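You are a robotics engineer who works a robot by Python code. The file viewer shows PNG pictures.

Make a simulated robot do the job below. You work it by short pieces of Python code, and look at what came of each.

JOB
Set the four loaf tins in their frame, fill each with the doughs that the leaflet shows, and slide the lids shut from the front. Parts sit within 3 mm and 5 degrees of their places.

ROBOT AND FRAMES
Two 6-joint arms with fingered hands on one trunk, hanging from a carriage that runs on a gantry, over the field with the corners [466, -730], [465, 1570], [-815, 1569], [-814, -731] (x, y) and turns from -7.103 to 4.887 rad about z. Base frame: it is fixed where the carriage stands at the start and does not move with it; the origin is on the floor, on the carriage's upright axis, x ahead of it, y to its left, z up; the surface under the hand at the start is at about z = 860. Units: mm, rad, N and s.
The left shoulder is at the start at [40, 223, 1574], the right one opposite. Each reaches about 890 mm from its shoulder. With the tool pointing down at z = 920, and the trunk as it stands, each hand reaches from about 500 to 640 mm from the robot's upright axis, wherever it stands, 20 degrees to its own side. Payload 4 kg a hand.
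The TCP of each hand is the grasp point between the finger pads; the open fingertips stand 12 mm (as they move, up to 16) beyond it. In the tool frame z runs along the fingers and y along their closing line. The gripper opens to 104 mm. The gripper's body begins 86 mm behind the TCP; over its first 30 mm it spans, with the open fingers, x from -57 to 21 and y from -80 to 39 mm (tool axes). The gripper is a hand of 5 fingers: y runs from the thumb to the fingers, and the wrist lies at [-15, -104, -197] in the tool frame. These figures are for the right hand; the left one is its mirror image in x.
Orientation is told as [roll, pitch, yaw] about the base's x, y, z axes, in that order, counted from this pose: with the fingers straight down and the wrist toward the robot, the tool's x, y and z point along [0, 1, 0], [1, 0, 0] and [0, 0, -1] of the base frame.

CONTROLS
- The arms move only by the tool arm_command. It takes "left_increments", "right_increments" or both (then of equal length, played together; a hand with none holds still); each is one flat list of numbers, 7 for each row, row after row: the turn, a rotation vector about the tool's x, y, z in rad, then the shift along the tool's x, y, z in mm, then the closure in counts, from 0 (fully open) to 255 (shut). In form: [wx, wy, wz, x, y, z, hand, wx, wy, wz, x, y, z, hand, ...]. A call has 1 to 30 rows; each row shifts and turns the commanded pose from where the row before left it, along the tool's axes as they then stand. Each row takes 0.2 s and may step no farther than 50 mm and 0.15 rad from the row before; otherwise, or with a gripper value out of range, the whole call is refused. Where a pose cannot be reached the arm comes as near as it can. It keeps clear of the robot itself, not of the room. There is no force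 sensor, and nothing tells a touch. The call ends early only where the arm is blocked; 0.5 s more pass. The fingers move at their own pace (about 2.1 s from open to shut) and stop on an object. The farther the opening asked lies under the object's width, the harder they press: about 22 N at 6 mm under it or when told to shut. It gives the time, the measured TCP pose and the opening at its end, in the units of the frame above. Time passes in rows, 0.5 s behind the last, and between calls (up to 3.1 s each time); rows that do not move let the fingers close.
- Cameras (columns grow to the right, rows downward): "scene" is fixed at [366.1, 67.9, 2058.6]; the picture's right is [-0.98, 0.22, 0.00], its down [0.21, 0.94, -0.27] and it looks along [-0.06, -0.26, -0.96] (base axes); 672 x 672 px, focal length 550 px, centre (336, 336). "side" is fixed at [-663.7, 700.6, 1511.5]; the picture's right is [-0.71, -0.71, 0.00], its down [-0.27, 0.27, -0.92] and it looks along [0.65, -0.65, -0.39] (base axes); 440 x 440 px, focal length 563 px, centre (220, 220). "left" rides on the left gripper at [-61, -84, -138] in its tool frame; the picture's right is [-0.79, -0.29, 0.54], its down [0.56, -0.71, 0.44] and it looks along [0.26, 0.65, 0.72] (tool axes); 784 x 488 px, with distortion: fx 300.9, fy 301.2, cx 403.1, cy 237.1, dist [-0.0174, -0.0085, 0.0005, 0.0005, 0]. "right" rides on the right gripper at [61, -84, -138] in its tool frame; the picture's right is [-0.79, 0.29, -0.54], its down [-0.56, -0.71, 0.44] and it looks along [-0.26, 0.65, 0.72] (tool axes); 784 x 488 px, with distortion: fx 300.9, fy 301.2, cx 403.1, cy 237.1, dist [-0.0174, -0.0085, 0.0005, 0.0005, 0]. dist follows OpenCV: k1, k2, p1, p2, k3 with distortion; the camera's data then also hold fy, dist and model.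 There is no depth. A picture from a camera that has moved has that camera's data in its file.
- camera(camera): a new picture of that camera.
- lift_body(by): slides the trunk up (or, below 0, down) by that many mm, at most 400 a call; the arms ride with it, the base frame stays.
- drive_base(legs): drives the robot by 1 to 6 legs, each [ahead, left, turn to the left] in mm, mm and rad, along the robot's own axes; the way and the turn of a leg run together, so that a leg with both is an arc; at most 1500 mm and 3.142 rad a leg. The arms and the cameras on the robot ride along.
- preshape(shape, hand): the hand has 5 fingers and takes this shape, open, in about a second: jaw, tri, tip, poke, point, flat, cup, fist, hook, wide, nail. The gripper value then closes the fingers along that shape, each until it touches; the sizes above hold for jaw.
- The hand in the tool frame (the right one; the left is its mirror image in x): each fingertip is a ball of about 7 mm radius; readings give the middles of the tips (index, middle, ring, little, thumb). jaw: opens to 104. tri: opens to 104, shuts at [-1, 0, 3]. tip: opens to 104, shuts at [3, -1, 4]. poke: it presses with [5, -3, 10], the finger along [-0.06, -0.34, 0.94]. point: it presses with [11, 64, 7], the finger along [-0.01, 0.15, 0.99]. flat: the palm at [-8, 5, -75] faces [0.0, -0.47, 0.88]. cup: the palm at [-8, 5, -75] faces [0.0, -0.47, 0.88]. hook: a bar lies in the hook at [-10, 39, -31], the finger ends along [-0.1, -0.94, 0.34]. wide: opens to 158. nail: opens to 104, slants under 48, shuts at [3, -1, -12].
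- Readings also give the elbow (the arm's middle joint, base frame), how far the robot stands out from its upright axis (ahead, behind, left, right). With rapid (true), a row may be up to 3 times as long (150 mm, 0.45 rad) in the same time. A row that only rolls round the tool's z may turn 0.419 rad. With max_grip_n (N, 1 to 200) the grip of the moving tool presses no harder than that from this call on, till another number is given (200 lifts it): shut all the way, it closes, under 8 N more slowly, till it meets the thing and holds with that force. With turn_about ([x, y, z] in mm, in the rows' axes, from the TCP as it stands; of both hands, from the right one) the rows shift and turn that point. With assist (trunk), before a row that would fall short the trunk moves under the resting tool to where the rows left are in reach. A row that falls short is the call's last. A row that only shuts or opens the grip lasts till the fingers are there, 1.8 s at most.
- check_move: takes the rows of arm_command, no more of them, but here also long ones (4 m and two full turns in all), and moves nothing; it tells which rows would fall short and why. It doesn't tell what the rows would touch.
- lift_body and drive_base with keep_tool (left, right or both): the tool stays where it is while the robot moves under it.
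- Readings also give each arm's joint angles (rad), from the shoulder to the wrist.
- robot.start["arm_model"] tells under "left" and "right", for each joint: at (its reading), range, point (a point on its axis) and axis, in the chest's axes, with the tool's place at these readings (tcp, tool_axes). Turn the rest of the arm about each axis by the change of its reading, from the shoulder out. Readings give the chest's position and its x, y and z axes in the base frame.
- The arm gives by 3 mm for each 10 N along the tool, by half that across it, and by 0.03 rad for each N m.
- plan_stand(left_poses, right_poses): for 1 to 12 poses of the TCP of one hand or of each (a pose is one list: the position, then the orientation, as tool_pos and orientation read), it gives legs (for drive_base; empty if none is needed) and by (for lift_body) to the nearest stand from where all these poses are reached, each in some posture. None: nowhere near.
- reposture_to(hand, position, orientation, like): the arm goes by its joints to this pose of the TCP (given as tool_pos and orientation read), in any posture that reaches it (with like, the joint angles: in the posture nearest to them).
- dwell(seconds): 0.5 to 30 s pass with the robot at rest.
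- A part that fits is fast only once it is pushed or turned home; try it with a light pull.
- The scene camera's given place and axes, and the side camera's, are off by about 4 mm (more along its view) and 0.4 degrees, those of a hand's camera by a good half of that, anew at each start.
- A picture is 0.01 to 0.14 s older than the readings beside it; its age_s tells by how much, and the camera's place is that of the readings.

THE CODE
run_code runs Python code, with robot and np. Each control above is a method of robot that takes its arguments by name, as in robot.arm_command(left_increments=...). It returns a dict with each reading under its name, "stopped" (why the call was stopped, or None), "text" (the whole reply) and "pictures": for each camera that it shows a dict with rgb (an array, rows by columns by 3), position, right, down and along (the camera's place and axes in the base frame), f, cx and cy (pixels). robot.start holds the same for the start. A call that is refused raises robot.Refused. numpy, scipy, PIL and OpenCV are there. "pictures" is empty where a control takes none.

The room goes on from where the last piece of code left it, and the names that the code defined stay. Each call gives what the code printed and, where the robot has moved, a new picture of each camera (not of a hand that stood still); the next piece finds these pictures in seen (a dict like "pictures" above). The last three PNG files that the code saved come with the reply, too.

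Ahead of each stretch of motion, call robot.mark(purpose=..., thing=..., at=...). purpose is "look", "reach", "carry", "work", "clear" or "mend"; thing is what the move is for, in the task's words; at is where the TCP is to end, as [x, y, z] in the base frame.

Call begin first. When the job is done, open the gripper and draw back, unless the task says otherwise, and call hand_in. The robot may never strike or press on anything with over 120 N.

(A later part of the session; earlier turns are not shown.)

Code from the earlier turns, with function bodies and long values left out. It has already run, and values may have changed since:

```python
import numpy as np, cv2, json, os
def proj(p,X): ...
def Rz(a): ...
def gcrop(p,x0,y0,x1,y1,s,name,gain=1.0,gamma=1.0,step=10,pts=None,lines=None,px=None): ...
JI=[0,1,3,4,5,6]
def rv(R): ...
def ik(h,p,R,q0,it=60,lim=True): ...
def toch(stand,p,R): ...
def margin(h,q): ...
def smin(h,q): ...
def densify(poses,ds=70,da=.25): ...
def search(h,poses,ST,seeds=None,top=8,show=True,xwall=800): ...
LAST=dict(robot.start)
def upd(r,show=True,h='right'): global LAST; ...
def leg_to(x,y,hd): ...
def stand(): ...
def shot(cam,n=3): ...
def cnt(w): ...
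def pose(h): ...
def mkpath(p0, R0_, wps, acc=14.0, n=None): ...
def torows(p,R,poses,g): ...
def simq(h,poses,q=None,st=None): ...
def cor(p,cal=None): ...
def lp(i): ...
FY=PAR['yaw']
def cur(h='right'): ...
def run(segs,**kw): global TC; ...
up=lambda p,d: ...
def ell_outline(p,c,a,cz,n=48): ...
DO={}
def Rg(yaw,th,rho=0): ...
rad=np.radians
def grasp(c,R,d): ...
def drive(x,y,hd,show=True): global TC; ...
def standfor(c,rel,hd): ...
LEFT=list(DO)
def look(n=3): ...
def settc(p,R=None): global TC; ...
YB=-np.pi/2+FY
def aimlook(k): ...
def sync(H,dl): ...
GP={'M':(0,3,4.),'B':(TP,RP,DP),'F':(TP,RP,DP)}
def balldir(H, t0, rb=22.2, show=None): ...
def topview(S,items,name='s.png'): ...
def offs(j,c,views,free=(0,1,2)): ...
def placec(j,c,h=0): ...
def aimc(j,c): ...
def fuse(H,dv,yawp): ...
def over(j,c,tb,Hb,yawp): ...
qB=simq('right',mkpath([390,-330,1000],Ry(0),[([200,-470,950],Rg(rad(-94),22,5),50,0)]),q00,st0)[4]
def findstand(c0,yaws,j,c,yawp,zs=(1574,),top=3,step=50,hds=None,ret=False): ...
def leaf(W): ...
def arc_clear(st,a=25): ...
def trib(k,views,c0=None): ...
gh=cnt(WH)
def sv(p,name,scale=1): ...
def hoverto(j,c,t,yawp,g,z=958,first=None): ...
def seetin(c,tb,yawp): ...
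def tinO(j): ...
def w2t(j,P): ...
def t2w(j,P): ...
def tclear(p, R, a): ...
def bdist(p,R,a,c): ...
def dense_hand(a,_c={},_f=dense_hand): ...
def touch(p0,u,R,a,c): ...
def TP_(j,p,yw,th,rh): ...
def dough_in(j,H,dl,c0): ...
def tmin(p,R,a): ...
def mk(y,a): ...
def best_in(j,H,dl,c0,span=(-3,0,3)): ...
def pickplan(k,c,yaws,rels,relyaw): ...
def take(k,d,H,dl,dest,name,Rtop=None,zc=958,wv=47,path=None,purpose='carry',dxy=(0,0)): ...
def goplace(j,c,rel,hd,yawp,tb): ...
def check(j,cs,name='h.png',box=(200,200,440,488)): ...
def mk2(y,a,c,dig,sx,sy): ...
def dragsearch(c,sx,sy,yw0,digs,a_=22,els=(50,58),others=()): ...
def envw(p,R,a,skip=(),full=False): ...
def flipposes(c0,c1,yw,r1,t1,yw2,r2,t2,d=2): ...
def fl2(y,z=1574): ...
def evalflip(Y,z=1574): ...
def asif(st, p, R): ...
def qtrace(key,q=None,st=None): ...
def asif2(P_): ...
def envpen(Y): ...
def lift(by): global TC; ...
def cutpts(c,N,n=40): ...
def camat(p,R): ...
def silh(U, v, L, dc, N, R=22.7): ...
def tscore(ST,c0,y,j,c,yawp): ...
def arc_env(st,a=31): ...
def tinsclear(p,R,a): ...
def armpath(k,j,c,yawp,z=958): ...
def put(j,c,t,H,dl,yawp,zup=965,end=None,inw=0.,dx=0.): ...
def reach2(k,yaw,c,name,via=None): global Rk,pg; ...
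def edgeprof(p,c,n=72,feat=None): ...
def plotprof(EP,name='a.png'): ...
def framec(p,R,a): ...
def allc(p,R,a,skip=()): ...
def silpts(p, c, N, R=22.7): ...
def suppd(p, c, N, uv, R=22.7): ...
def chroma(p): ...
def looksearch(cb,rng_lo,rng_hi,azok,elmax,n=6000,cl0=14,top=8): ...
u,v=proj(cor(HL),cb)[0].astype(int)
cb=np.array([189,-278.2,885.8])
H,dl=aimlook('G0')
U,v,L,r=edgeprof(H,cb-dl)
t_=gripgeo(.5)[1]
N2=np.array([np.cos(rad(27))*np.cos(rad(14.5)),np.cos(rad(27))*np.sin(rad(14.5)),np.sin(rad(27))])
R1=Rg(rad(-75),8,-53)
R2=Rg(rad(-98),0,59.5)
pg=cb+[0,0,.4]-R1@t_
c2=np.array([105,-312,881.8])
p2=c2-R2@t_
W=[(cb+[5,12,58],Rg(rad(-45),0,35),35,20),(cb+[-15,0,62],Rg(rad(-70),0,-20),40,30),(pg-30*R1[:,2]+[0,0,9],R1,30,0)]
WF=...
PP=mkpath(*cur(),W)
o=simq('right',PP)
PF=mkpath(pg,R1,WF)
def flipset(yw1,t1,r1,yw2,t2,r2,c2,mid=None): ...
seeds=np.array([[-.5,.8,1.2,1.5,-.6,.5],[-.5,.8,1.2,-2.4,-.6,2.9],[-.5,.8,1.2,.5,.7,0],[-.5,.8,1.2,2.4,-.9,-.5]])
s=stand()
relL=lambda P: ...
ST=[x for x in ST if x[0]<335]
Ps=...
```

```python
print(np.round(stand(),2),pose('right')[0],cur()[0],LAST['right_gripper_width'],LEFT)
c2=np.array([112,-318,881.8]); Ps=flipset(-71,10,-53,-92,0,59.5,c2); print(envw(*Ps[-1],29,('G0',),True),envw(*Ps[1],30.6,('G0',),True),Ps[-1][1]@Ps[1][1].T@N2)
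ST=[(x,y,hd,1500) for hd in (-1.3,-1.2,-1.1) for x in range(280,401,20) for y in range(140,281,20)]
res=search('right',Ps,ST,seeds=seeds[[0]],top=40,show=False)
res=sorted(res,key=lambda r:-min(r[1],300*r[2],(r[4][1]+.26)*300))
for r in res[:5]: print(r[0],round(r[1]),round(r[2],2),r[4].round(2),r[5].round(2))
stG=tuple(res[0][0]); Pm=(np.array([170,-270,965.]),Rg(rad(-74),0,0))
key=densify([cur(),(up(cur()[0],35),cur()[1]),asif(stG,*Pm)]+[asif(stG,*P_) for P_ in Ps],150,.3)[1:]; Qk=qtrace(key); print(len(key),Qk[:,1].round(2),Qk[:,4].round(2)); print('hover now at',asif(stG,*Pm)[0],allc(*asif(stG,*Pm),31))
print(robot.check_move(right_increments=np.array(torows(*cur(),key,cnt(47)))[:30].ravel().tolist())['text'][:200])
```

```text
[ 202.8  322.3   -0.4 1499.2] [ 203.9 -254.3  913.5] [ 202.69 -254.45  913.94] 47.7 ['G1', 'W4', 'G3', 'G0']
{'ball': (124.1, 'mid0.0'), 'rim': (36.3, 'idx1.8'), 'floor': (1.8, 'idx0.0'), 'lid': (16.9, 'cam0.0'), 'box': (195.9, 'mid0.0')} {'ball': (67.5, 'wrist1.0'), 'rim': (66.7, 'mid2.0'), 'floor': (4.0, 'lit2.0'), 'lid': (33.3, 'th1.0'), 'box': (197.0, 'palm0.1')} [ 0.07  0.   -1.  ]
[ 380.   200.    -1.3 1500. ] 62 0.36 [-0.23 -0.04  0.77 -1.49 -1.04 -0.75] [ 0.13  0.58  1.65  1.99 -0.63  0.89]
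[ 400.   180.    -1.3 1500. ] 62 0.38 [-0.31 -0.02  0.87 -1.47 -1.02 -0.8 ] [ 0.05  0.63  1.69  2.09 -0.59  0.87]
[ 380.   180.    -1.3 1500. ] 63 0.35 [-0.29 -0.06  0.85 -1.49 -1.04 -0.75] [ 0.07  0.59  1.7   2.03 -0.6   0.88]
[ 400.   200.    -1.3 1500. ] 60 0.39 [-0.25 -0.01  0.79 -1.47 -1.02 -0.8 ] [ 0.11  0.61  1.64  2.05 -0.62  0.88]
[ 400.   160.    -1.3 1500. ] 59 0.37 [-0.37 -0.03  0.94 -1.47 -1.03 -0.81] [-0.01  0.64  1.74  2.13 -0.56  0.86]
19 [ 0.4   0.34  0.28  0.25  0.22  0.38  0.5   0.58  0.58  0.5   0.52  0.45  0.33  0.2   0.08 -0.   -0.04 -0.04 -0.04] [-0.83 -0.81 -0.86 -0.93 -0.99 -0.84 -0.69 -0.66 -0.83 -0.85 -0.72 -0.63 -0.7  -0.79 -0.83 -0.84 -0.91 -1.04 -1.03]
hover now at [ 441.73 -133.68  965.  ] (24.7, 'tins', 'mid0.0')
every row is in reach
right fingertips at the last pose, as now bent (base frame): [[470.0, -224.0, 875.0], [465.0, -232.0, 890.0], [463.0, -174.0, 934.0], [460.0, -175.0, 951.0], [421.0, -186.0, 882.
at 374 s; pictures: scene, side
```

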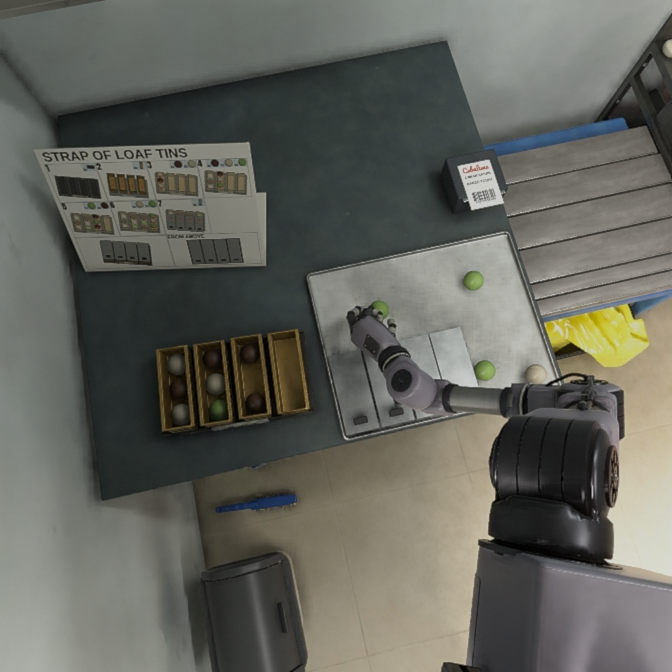

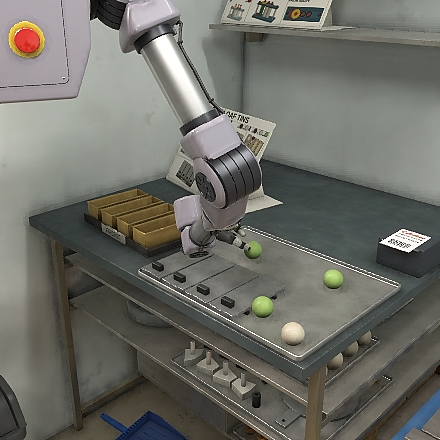

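```python
R1,R2=Ps[1][1],Ps[-1][1]; pg=Ps[1][0]+[0,0,.4]; p2=Ps[-1][0]; Rk=R1
robot.mark(purpose='mend',thing='tilted green dough',at=pg.tolist())
Ph=(np.array([305,-205,962.]),Rg(rad(-24),0,5)); p,R=cur(); W=[(up(p,25)+[8,6,0],R,25,15),(*Ph,45,0)]
print([allc(p,R,31)[0] for p,R in mkpath(*cur(),W)]); run([(W,cnt(47))])
print(arc_env(stG[:3]),arc_clear(stG[:3])); assert arc_env(stG[:3])[0]>15
drive(*stG[:3]); H=look(1); settc(.5*(H['tool'][0]+pose('right')[0]))
W=[(cb+[-62,-8,52],Rg(rad(-72),6,-36),40,25),(*Ps[0],30,0)]
PP=mkpath(*cur(),W); print([allc(p,R,31)[0] for p,R in PP]); assert min(allc(p,R,31) for p,R in PP)[0]>8
run([(W,cnt(47))]); H,dl=aimlook('G0')
u,v=proj(cor(H),cb-dl)[0].astype(int); gcrop(cor(H),u-50,v-50,u+50,v+50,8,'h.png',gain=1.4,step=20,pts=np.vstack([cutpts(cb-dl,N2,16),ell_outline(H,cb-dl,22.7,22.7,24)[0]]))
```

```text
[24.7, 39.3, 45.6, 55.2, 62.1, 64.7, 55.3, 47.1, 42.3, 40.4]
rows 10 err 0.0 margin 0.47 smin 84 dq 0.19 [-0.68  0.69  1.94  0.16 -0.62  0.51]
t 376.6 stop None | right [307.0, -205.1, 962.7] [-0.09, -0.001, -0.417] w 47.7 | base [200.7, 322.4, -0.4]
  off target [ 2.  -0.1  0.7] [-2.9   0.2   1.88]
(40.4, 'tins', 'idx0.0') 221.12305492225113
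t 379.5 stop None stand [ 379.5   202.6    -1.29 1499.5 ] aim [380.  200.   -1.3] meas-cmd [ 0.25 -2.21  0.2 ] [-2.57 -2.    2.75]
[71.0, 68.4, 64.6, 61.2, 60.0, 61.2, 54.0, 46.4, 37.5, 28.2, 20.6, 17.5]
rows 12 err 0.0 margin 0.50 smin 62 dq 0.24 [-0.11  0.59  1.2   2.01 -0.83 -0.69]
t 382.4 stop None | right [162.9, -279.7, 915.5] [0.93, -0.108, -1.379] w 47.7 | base [380.2, 199.5, -1.288]
  off target [ 0.79  0.77 -0.01] [-3.69  1.68 -0.17]
delta [ 1.31 -0.85  1.89] r [22.61] reading-picture [ 0.34 -0.01  0.67]
at 382 s; pictures: scene, right, left, side, h.png
```

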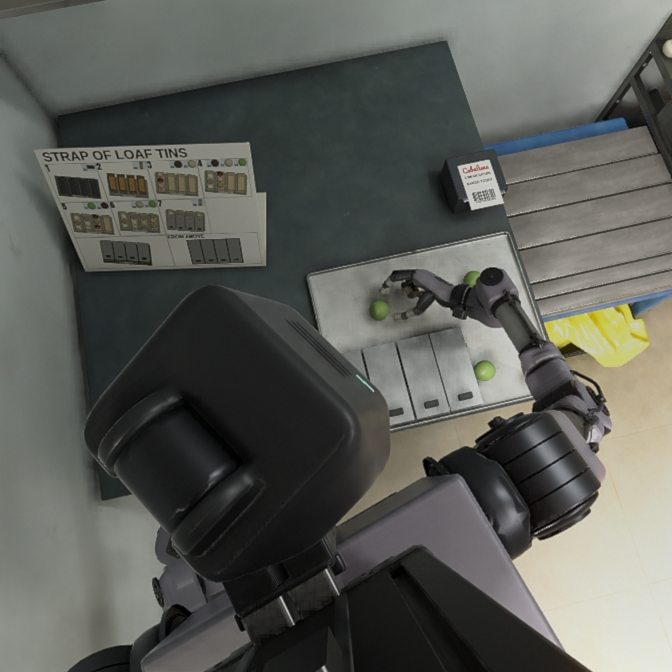

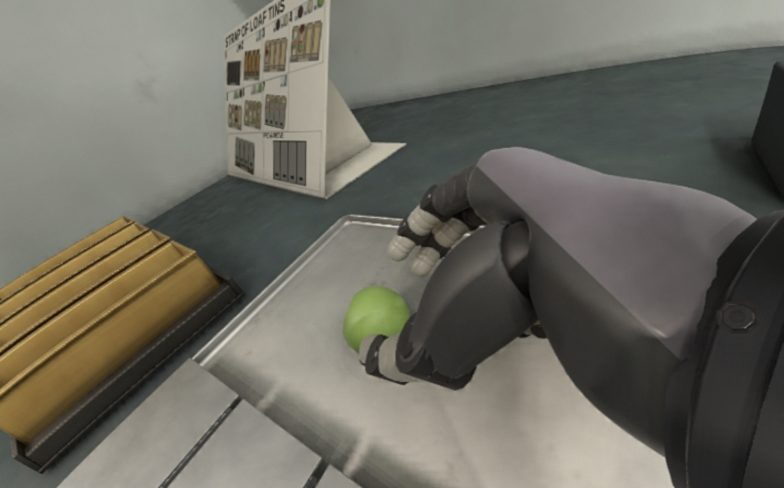

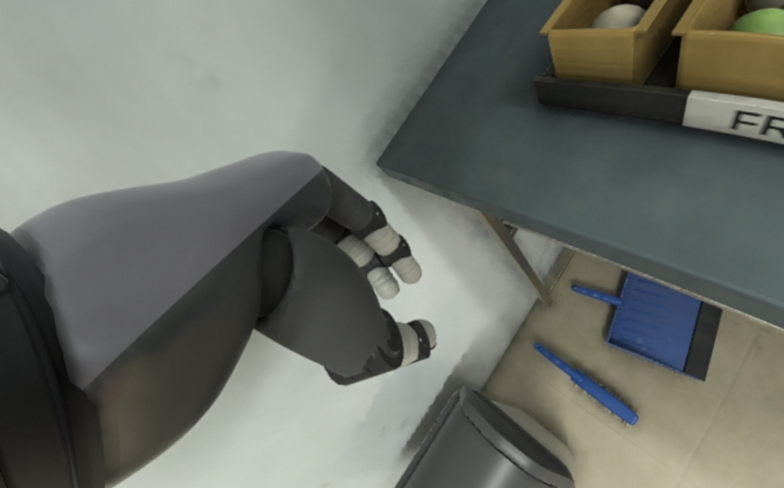

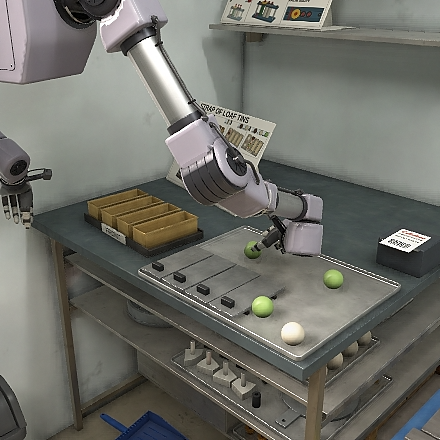

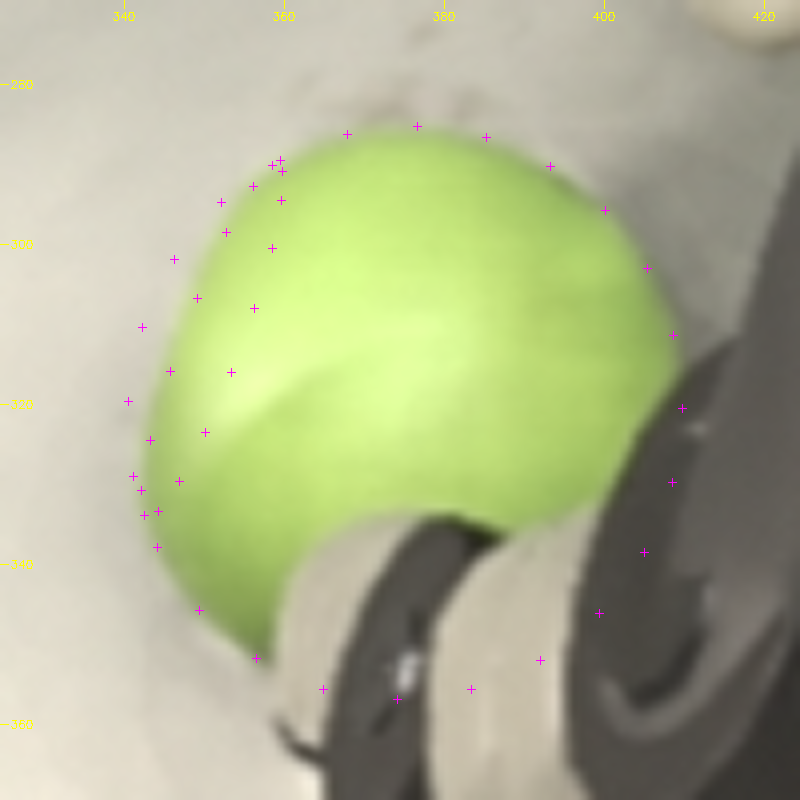

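```python
import inspect
s=shot('scene'); sv(s,'s.png',1.5)
H=look(); sv(H,'h.png',1.3)
print(pose('right'),cur())
print(DO)
```

```text
(array([ 162.9, -279.7,  915.5]), array([[ 0.57,  0.19,  0.8 ],
       [ 0.2 , -0.98,  0.09],
       [ 0.8 ,  0.11, -0.59]])) (array([ 162.11, -280.47,  915.51]), array([[ 0.57,  0.19,  0.8 ],
       [ 0.2 , -0.98,  0.09],
       [ 0.8 ,  0.1 , -0.59]]))
{'G0': array([ 189. , -278.2,  885.8]), 'B0': array([ -90.21, -426.81,  878.59]), 'W1': array([ -33.08, -362.72,  882.01]), 'B1': array([ 242.14, -500.35,  878.2 ]), 'G1': array([ -39.83, -299.81,  881.61]), 'W2': array([-109.75, -300.15,  882.02]), 'G2': array([-109.78, -239.99,  881.37]), 'B2': array([ 137.8, -267. ,  881.7]), 'G3': array([ -3.3, -92.9, 881.5]), 'W3': array([ -39.18, -120.89,  880.93]), 'B3': array([-39.55, -59.87, 881.61]), 'W4': array([-109.59,  -59.96,  881.68])}
at 382 s; pictures: s.png, h.png
```

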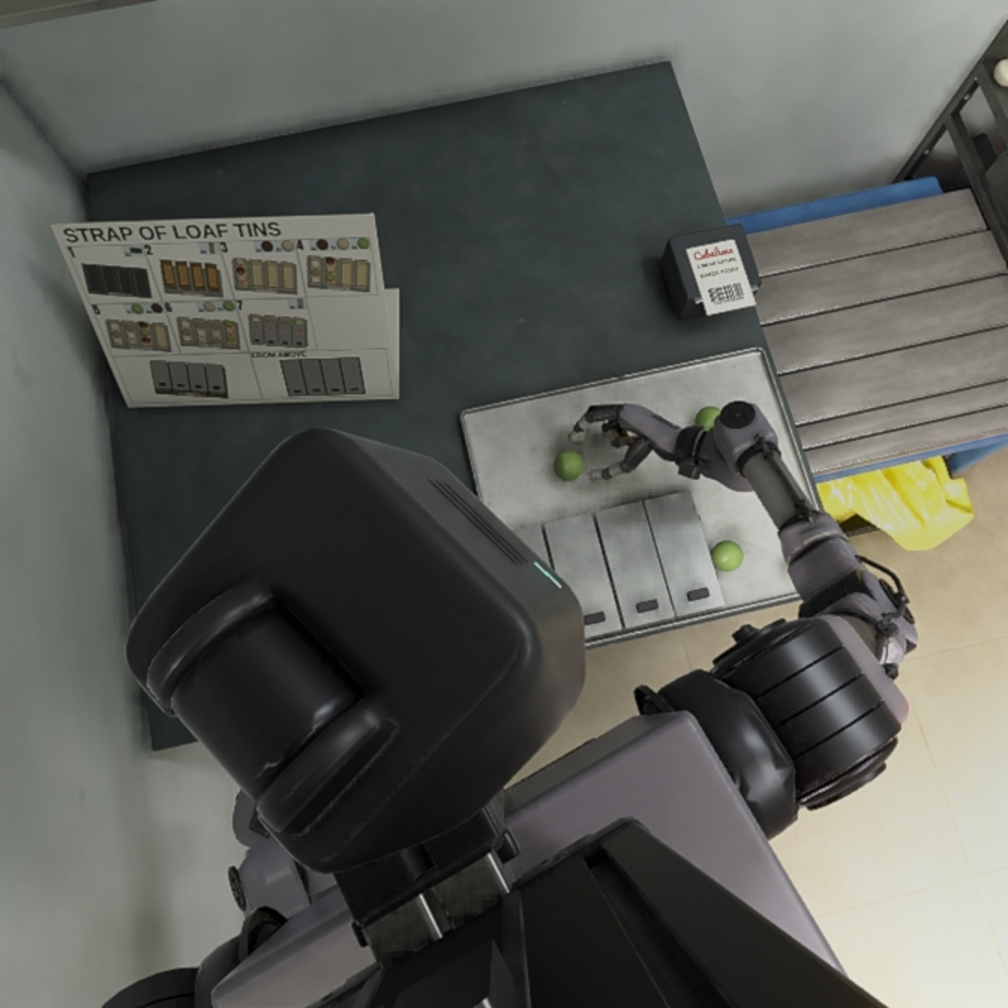

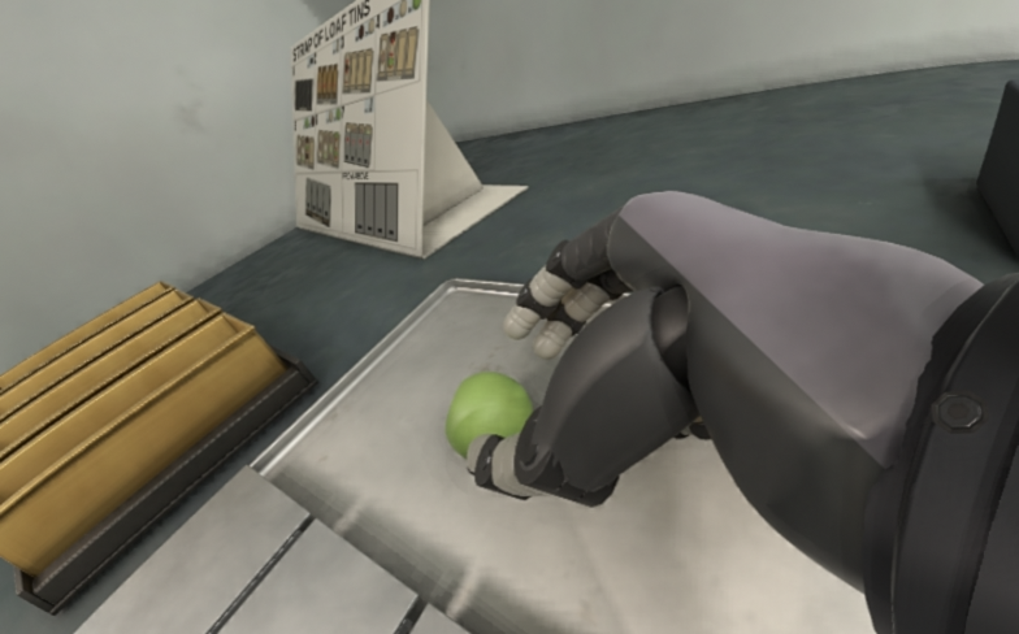

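```python
print(N2, R2@R1.T@N2, t_, pg+R1@t_, p2+R2@t_)
print(envw(pg,R1,24,('G0',),full=True)); print(envw(p2,R2,31,('G0',),full=True))
print(LAST['right_fingertips'])
```

```text
[0.86 0.22 0.45] [ 0.07  0.   -1.  ] [-0.8   0.72  4.  ] [ 189.  -278.2  886.2] [ 112.  -318.   881.8]
{'ball': (67.8, 'wrist1.0'), 'rim': (68.7, 'mid2.0'), 'floor': (4.4, 'lit2.0'), 'lid': (36.9, 'th1.0'), 'box': (197.0, 'palm0.1')}
{'ball': (124.6, 'mid0.0'), 'rim': (35.7, 'idx1.6'), 'floor': (1.7, 'idx0.0'), 'lid': (16.9, 'cam0.0'), 'box': (194.9, 'mid0.0')}
[[8.3, 29.7, 3.0], [-9.7, 31.5, 4.0], [-26.0, -7.6, -54.6], [-42.4, -8.2, -61.4], [-0.3, -32.1, 3.1]]
at 382 s; pictures: none, as the robot has not moved
```

```python
robot.mark(purpose='mend',thing='tilted green dough',at=pg.tolist())
sync(H,np.array([.8,-.4,1.2]))
run([([(pg-18*R1[:,2]+[0,0,1],R1,18,8),(pg,R1,10,0)],cnt(47)),(1,cnt(47)),(1,gh)],max_grip_n=6)
print(LAST['right_fingertips'],LAST['right_gripper_width'])
Ha=look(2); ta=balldir(Ha,t_)
gcrop(cor(Ha),300,210,470,380,5,'h.png',gain=1.3)
```

```text
rows 6 err 0.0 margin 0.86 smin 62 dq 0.04 [-0.05  0.51  1.1   1.97 -0.84 -0.75]
t 384.9 stop None | right [184.7, -275.8, 889.2] [0.933, -0.103, -1.378] w 37.0 | base [380.2, 199.5, -1.288]
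  off target [-1.42  1.91  0.07] [ 1.78 -0.29  1.15]
[[7.4, 26.0, 4.1], [-9.8, 24.7, 3.2], [-26.7, -6.5, -61.2], [-41.7, -8.7, -67.1], [-0.1, -25.9, 3.0]] 37.0
ball in tool [-1.68  0.15  3.96] r 21.85 n 38 med 0.48
   -> [-1.85  0.37  4.34]
at 385 s; pictures: scene, right, side, h.png
```

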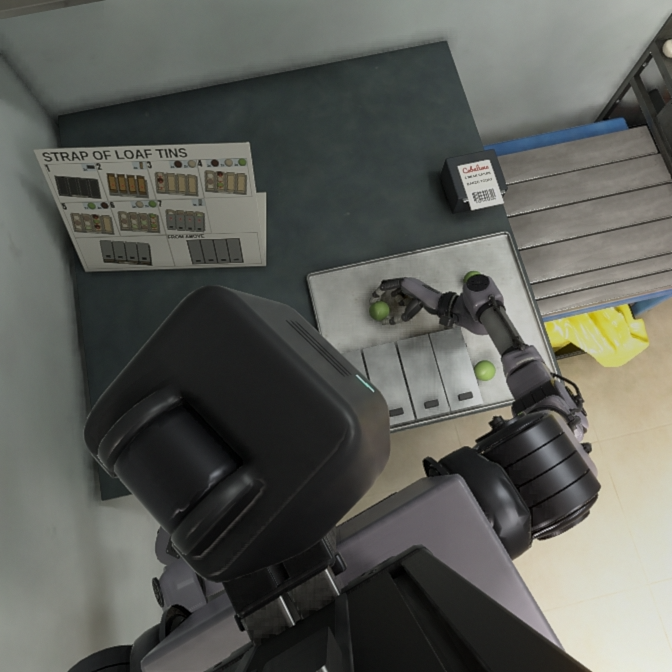

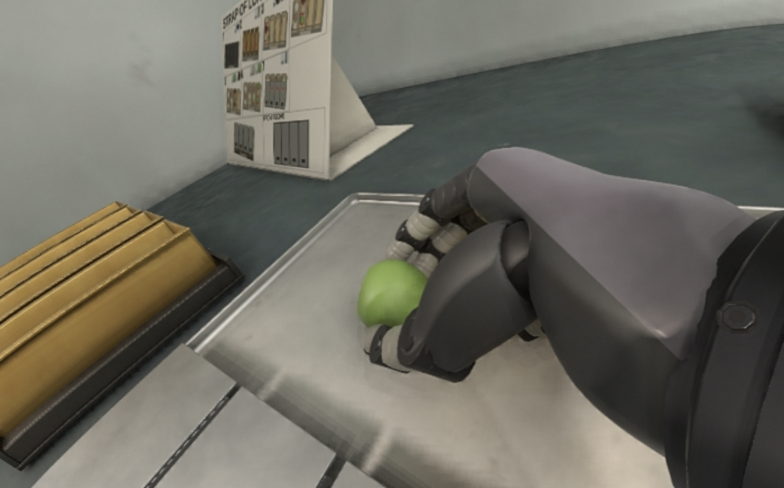

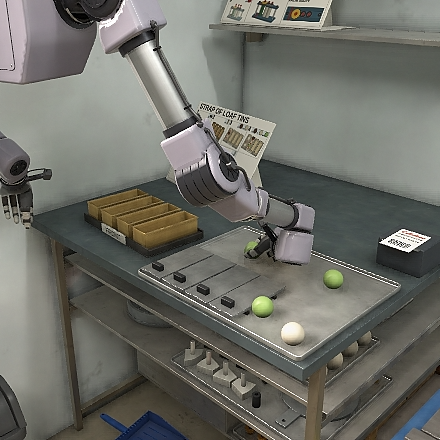

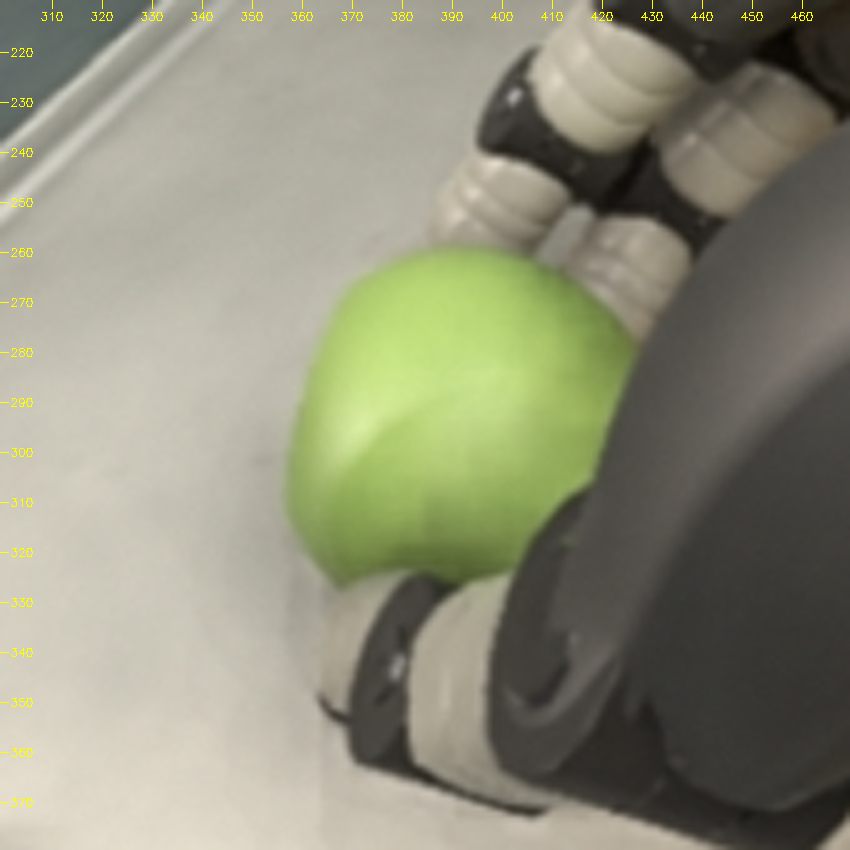

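```python
tt=.5*(ta+t_); p2=np.array([112,-318,881.8])-R2@tt; print(p2)
robot.mark(purpose='mend',thing='tilted green dough',at=p2.tolist())
W=[(up(pg,8),R1,8,4),(Ps[2][0],Ps[2][1],14,8),(up(p2,14),R2,45,6),(up(p2,2),R2,8,0)]
PP=mkpath(*cur(),W); print(min(envw(p,R,24,('G0',)) for p,R in PP))
run([(W,gh)]); print(LAST['right_fingertips'],LAST['right_gripper_width'])
Hb=look(3); tb=balldir(Hb,tt)
s=shot('scene'); sd=shot('side')
print('ball by hand cam',Hb['tool'][0]+Hb['tool'][1]@tb,'by reading',pose('right')[0]+pose('right')[1]@tb)
gcrop(cor(Hb),300,210,470,380,5,'h.png',gain=1.3)
```

```text
[ 116.28 -317.6   882.78]
(3.8, 'floor', 'idx0.0')
rows 20 err 0.0 margin 0.36 smin 62 dq 0.33 [ 0.13 -0.03  0.78 -1.48 -1.03  0.88]
t 389.5 stop None | right [114.9, -316.6, 883.7] [-1.034, 0.004, -1.606] w 34.8 | base [380.2, 199.5, -1.288]
  off target [-1.38  1.   -1.08] [ 3.84 -4.61 -0.31]
[[7.6, 23.6, 3.7], [-9.8, 22.8, 3.1], [-27.2, -4.6, -65.9], [-42.5, -7.3, -71.8], [-0.9, -23.9, 2.0]] 34.8
ball in tool [-1.77  0.24  4.15] r 20.26 n 45 med 0.89
   -> [-1.86  0.37  4.36]
ball by hand cam [ 110.04 -318.74  882.77] by reading [ 110.19 -316.8   883.07]
at 390 s; pictures: scene, right, side, h.png
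```

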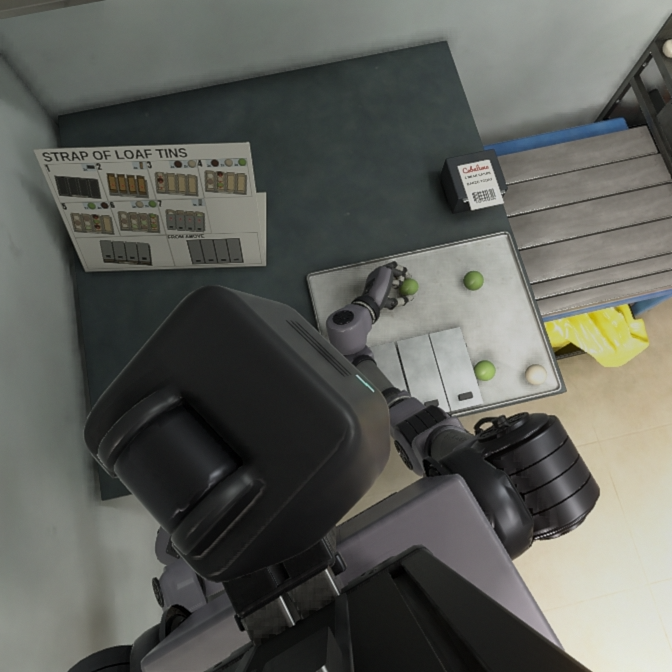

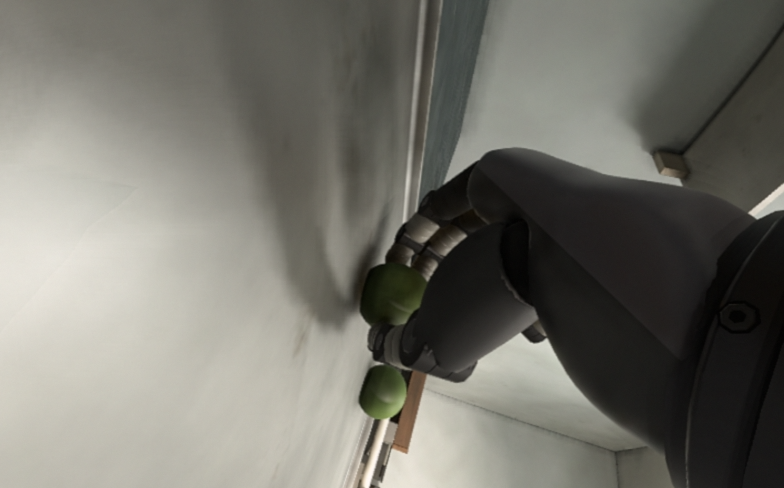

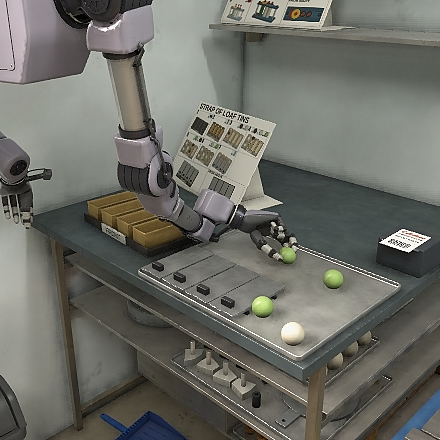

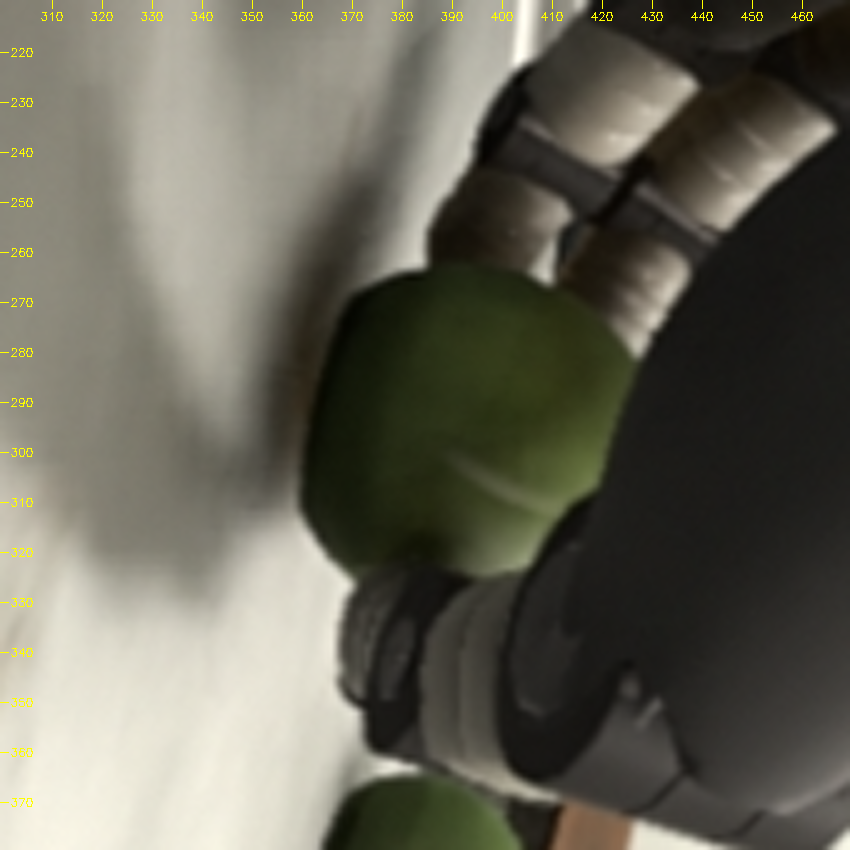

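```python
p,R=cur(); pd=up(p,-1.3)
q=pd-30*R2[:,2]+[0,0,3]; Re=Rg(rad(-100),0,25); pe=np.array([150,-318,975.])
W=[(q,R2,14,10),(pe,Re,40,0)]
print(min(min(envw(a,b,31,('G0',)),tinsclear(a,b,31)) for a,b in mkpath(pd,R2,W)))
S_,nm_=dense_hand(31)
print(min(np.min(np.linalg.norm(a+S_[:,:3]@b.T-[111.5,-318,881.6],axis=1)-S_[:,3]-22.7) for a,b in mkpath(pd,R2,W)))
run([([(pd,R2,3,0)],gh)])
robot.mark(purpose='clear',thing='green dough',at=pe.tolist())
run([(1,cnt(48)),(3,cnt(48)),(W,cnt(48))],max_grip_n=6); print(LAST['right_fingertips'])
H=look(3); s=shot('scene'); sd=shot('side')
print(trib('G0',[s,sd],np.array([111,-318,881.6])))
print(trib('G1',[s,sd]))
```

```text
(8.3, 'floor', 'idx0.0')
4.09149650399452
rows 1 err 0.0 margin 0.37 smin 77 dq 0.02 [ 0.13 -0.03  0.77 -1.48 -1.03  0.89]
t 390.2 stop None | right [115.1, -317.0, 883.6] [-1.034, 0.004, -1.606] w 33.3 | base [380.2, 199.5, -1.288]
  off target [-1.18  0.6   0.12] [ 3.84 -4.61 -0.31]
rows 13 err 0.0 margin 0.31 smin 77 dq 0.15 [-0.02 -0.04  1.58 -0.71 -1.16  0.46]
t 394.3 stop None | right [150.3, -317.7, 974.6] [-0.43, 0.002, -1.743] w 47.4 | base [380.2, 199.5, -1.288]
  off target [ 0.3  0.3 -0.4] [ 0.88 -6.58  2.32]
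[[8.2, 31.7, 3.4], [-10.0, 30.6, 4.1], [-26.0, -6.7, -56.2], [-41.4, -10.2, -61.9], [-1.1, -31.6, 2.0]]
(array([ 108.83, -316.23,  881.65]), [0.2, 0.2])
(array([ -39.79, -299.86,  881.68]), [0.1, 0.1])
at 394 s; pictures: scene, right, side
```

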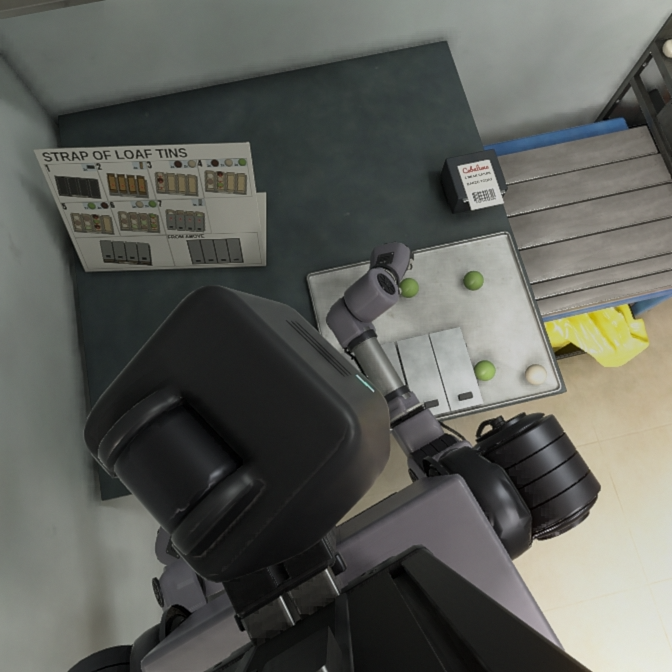

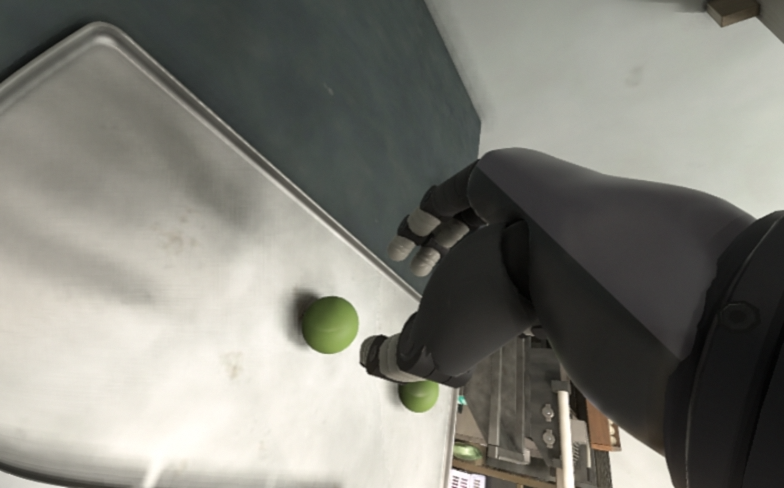

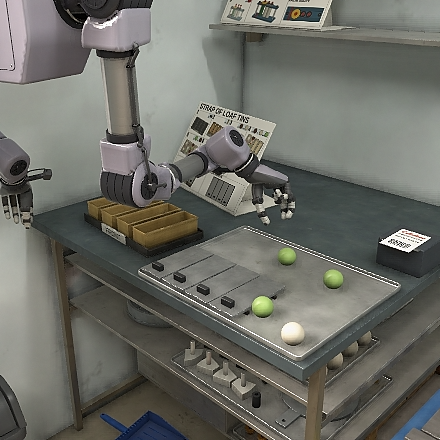

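```python
DO['G0']=np.array([108.83,-316.23,881.62]); GP['M']=(0,3,2.0)
def aimc(j,c):
    return placec(j,c,7.3) if c=='M' else placec(j,c,7)+Rz(FY)@[0,3.8 if c=='B' else -3.8,0]
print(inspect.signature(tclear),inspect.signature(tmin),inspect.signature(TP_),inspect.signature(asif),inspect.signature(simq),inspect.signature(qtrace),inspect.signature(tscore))
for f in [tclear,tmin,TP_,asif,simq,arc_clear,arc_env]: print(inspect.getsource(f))
print(findstand(DO['G0'],[-80,-94,-110,-125,-140],2,'M',YB,zs=(1500,),top=5))
print(findstand(DO['G1'],[-94,-110,-125,-140],3,'B',YB,zs=(1500,),top=5))
print(LAST['right_joints'] if 'right_joints' in LAST else [k for k in LAST])
```

```text
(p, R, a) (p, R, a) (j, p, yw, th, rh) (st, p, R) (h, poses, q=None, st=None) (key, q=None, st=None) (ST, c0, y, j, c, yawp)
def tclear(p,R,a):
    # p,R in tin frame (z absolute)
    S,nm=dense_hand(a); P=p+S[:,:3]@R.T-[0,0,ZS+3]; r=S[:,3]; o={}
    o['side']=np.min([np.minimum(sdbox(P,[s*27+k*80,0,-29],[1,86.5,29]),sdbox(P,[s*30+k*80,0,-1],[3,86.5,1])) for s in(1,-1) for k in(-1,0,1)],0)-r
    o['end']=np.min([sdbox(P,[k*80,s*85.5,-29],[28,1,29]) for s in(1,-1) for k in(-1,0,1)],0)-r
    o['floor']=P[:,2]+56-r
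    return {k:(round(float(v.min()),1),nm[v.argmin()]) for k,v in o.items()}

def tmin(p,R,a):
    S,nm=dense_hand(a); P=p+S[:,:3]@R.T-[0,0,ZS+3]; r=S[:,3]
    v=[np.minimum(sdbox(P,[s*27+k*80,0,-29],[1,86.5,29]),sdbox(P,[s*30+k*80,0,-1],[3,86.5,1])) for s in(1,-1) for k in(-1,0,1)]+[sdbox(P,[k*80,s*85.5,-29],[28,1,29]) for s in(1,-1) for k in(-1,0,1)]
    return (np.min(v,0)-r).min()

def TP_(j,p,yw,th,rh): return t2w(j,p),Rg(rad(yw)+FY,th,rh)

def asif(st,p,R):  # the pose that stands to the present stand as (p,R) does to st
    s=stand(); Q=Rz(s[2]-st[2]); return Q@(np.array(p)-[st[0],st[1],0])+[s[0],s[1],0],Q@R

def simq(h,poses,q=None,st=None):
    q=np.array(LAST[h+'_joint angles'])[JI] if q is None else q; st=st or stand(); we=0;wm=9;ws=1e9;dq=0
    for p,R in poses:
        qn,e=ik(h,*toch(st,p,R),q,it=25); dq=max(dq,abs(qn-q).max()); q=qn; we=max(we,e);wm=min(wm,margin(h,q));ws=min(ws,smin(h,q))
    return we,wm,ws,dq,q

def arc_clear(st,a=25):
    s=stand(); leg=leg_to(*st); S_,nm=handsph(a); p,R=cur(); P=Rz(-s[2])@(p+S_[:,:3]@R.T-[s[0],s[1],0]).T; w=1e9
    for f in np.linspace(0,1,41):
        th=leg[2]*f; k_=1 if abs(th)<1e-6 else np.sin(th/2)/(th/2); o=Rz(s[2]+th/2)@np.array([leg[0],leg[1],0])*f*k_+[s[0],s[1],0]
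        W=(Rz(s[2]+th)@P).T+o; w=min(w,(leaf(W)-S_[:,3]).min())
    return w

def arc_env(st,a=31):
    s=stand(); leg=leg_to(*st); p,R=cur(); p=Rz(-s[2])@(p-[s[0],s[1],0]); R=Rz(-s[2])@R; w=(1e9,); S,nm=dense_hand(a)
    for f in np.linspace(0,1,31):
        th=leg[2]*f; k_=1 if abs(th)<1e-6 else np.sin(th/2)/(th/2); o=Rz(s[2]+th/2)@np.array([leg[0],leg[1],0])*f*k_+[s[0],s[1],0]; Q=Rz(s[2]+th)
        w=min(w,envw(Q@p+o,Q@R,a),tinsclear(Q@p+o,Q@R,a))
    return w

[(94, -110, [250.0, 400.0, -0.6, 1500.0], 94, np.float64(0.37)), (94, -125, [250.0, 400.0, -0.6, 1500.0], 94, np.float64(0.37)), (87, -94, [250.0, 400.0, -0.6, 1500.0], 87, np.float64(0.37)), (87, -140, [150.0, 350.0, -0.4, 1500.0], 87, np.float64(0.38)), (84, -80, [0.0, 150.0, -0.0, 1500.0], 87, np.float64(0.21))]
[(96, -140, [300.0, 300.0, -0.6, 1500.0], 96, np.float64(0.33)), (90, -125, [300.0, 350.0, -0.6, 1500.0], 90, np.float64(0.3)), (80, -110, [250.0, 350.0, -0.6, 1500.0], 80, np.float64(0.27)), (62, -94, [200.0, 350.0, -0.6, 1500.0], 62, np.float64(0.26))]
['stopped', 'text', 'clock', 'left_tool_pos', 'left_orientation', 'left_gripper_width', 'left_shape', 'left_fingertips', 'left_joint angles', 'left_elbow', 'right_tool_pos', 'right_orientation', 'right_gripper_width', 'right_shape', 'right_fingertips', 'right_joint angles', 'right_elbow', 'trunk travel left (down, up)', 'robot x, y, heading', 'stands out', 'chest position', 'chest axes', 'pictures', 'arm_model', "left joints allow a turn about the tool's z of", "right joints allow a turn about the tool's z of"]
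at 394 s; pictures: none, as the robot has not moved
```

```python
for z in (899,900,901,902,903):
    for a in (24,28):
        R=Rg(rad(-90),0,3); p=np.array([0,0,z-0.])
        print(z,a,tclear(p,R,a),[np.round(bdist(p,R,a,np.array([0,s*56,889.6])),1) if not isinstance(bdist(p,R,a,np.array([0,s*56,889.6])),tuple) else bdist(p,R,a,np.array([0,s*56,889.6])) for s in (-1,1)])
ST=np.array([(x,y,h,z) for x in np.arange(150,351,25) for y in np.arange(250,451,25) for h in np.arange(-.9,-.19,.1) for z in (1500,)])
best=[]
for y0 in (-94,-110,-125):
  a=tscore(ST,DO['G0'],y0,2,'M',YB)
  for y1 in (-110,-125,-140):
    b=tscore(ST,DO['G1'],y1,3,'B',YB); v=np.minimum(a,b); i=v.argmax(); best.append((round(v[i]),y0,y1,ST[i].round(2).tolist()))
print(sorted(best)[::-1])
```

```text
899 24 {'side': (-3.1, 'ring2.0'), 'end': (31.7, 'mid2.0'), 'floor': (15.5, 'idx0.0')} [(0.52, 'mid1.0', array([ 0.29, -0.74, -0.61])), (0.4, 'th0.7', array([-0.01,  0.84, -0.54]))]
899 28 {'side': (-3.1, 'ring2.0'), 'end': (30.4, 'mid2.0'), 'floor': (15.5, 'idx0.0')} [(-1.46, 'mid0.8', array([ 0.32, -0.77, -0.55])), (-2.22, 'th0.4', array([-0.01,  0.89, -0.46]))]
900 24 {'side': (-2.1, 'ring2.0'), 'end': (31.9, 'mid2.0'), 'floor': (16.5, 'idx0.0')} [(1.12, 'mid0.9', array([ 0.28, -0.75, -0.6 ])), (0.93, 'th0.6', array([-0.01,  0.85, -0.52]))]
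900 28 {'side': (-2.1, 'ring2.0'), 'end': (30.5, 'mid2.0'), 'floor': (16.5, 'idx0.0')} [(-0.93, 'mid0.7', array([ 0.31, -0.78, -0.54])), (-1.77, 'th0.3', array([-0.  ,  0.9 , -0.44]))]
901 24 {'side': (-1.1, 'ring2.0'), 'end': (32.0, 'mid2.0'), 'floor': (17.5, 'idx0.0')} [(1.73, 'mid0.8', array([ 0.28, -0.76, -0.59])), (1.47, 'th0.6', array([-0.01,  0.84, -0.55]))]
901 28 {'side': (-1.1, 'ring2.0'), 'end': (30.7, 'mid2.0'), 'floor': (17.5, 'idx0.0')} [(-0.4, 'mid0.6', array([ 0.31, -0.79, -0.53])), (-1.31, 'th0.3', array([-0.  ,  0.88, -0.47]))]
902 24 {'side': (-0.1, 'ring2.0'), 'end': (32.2, 'mid2.0'), 'floor': (18.5, 'idx0.0')} [(2.33, 'mid0.8', array([ 0.28, -0.74, -0.61])), (1.99, 'th0.5', array([-0.01,  0.85, -0.53]))]
902 28 {'side': (-0.1, 'ring2.0'), 'end': (30.9, 'mid2.0'), 'floor': (18.5, 'idx0.0')} [(0.14, 'mid0.6', array([ 0.31, -0.78, -0.55])), (-0.86, 'th0.2', array([-0.  ,  0.89, -0.45]))]
903 24 {'side': (0.9, 'ring2.0'), 'end': (32.4, 'mid2.0'), 'floor': (19.5, 'idx0.0')} [(2.93, 'mid0.8', array([ 0.27, -0.76, -0.6 ])), (2.53, 'th0.5', array([-0.01,  0.84, -0.55]))]
903 28 {'side': (0.9, 'ring2.0'), 'end': (31.1, 'mid2.0'), 'floor': (19.5, 'idx0.0')} [(0.67, 'mid0.5', array([ 0.3 , -0.79, -0.54])), (-0.41, 'th0.2', array([ 0.  ,  0.9 , -0.43]))]
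[(79, -110, -125, [275.0, 400.0, -0.6, 1500.0]), (79, -125, -125, [275.0, 400.0, -0.6, 1500.0]), (79, -125, -140, [225.0, 375.0, -0.5, 1500.0]), (77, -110, -140, [225.0, 400.0, -0.5, 1500.0]), (76, -125, -110, [225.0, 375.0, -0.5, 1500.0]), (75, -110, -110, [225.0, 375.0, -0.5, 1500.0]), (73, -94, -125, [275.0, 400.0, -0.6, 1500.0]), (73, -94, -140, [275.0, 400.0, -0.6, 1500.0]), (71, -94, -110, [200.0, 400.0, -0.5, 1500.0])]
at 394 s; pictures: none, as the robot has not moved
```

```python
print(LAST['right_elbow'],LAST['right_joint angles'], qB)
def arcst(st,n=21):
    s=stand(); leg=leg_to(*st); o_=[]
    for f in np.linspace(0,1,n):
        th=leg[2]*f; k_=1 if abs(th)<1e-6 else np.sin(th/2)/(th/2); o=Rz(s[2]+th/2)@np.array([leg[0],leg[1],0])*f*k_+[s[0],s[1],0]; o_.append((o[0],o[1],s[2]+th,s[3]))
    return o_
stB=(225,375,-.5); q=np.array(LAST['right_joint angles'])[JI]
for st in arcst(stB,11):
    q,e=ik('right',*toch(st,*cur()),q,it=40); print(np.round(st,2),q.round(2),round(e,2),round(margin('right',q),2),round(smin('right',q)))
Rk=Rg(rad(-110),0,3); pg=grasp(DO['G0'],Rk,2)
P=mkpath(*cur(),[(pg-70*Rk[:,2],Rk,45,40),(pg,Rk,25,0)]); W,dest=armpath('G0',2,'M',YB); P+=mkpath(pg,Rk,W+[(dest,W[-1][1],20,0)])
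print(simq('right',P,q,st))
```

```text
[193.1, 81.1, 1157.0] [-0.021, -0.038, 0.0, 1.581, -0.7, -1.159, 0.45] [-0.38  0.1   1.37 -0.95 -1.35  2.03]
[ 379.6   202.4    -1.29 1499.5 ] [-0.02 -0.04  1.58 -0.71 -1.16  0.46] 0.02 0.36 123
[ 370.9   224.53   -1.21 1499.5 ] [-0.01  0.04  1.56 -0.66 -1.2   0.52] 0.0 0.44 127
[ 360.47  245.9    -1.13 1499.5 ] [-0.01  0.11  1.55 -0.6  -1.25  0.59] 0.0 0.51 130
[ 348.39  266.39   -1.05 1499.5 ] [-0.02  0.19  1.54 -0.55 -1.29  0.67] 0.0 0.59 132
[ 334.73  285.85   -0.97 1499.5 ] [-0.03  0.26  1.53 -0.49 -1.32  0.74] 0.0 0.66 133
[ 319.58  304.18   -0.9  1499.5 ] [-0.05  0.34  1.52 -0.42 -1.35  0.81] 0.0 0.66 131
[ 303.03  321.25   -0.82 1499.5 ] [-0.07  0.41  1.52 -0.36 -1.38  0.89] 0.0 0.63 127
[ 285.18  336.96   -0.74 1499.5 ] [-0.11  0.48  1.51 -0.29 -1.4   0.97] 0.0 0.61 122
[ 266.14  351.21   -0.66 1499.5 ] [-0.15  0.55  1.5  -0.21 -1.42  1.05] 0.01 0.59 115
[ 246.04  363.92   -0.58 1499.5 ] [-0.2   0.62  1.5  -0.14 -1.43  1.13] 0.01 0.58 108
[ 225.   375.    -0.5 1499.5] [-0.25  0.69  1.5  -0.05 -1.44  1.22] 0.01 0.57 100
path clear (22.9, 'tins', 'idx0.0')
(np.float64(0.0463470710780736), np.float64(0.40041324809373435), np.float64(85.86160719728235), np.float64(0.1784691146136126), array([ 0.27,  0.  ,  1.02, -0.67, -1.13,  1.37]))
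at 394 s; pictures: none, as the robot has not moved
```

```python
def drive_keep(x,y,hd):
    p0,R0_=pose('right'); c0=cur(); r=upd(robot.drive_base(legs=[leg_to(x,y,hd)],keep_tool='right'),False); p,R=pose('right')
    print('t',r['clock'],'stop',r['stopped'],'stand',np.round(stand(),3),'tool moved',p-p0,1000*rv(R@R0_.T))
    if r['stopped']: print(r['text'])
    H=look(1); settc(.5*(H['tool'][0]+p),R); return r
robot.mark(purpose='reach',thing='green dough',at=pg.tolist())
drive_keep(*stB)
print(LAST['right_joint angles'])
H,dl=reach2('G0',-110,'M','green dough')
```

```text
t 401.1 stop None stand [ 226.6  373.    -0.5 1500.7] tool moved [-1.3 -1.   0.1] [ 1.85  4.75 -1.99]
[-0.262, 0.696, 0.0, 1.499, -0.051, -1.431, 1.227]
(35.0, 'floor', 'idx0.0')
rows 7 err 0.0 margin 0.59 smin 81 dq 0.20 [-0.47  0.74  1.41  0.03 -0.99  1.71]
t 403.0 stop None | right [112.0, -317.3, 910.7] [-0.055, 0.001, -1.92] w 46.8 | base [227.1, 370.7, -0.499]
  off target [ 0.72 -0.94 -0.34] [ 1.84  2.14 -0.14]
delta [ 1.14 -2.26 -0.14] r [22.72 22.64] reading-picture [ 0.92 -2.42  1.15]
at 403 s; pictures: scene, right, left, side, h.png
```

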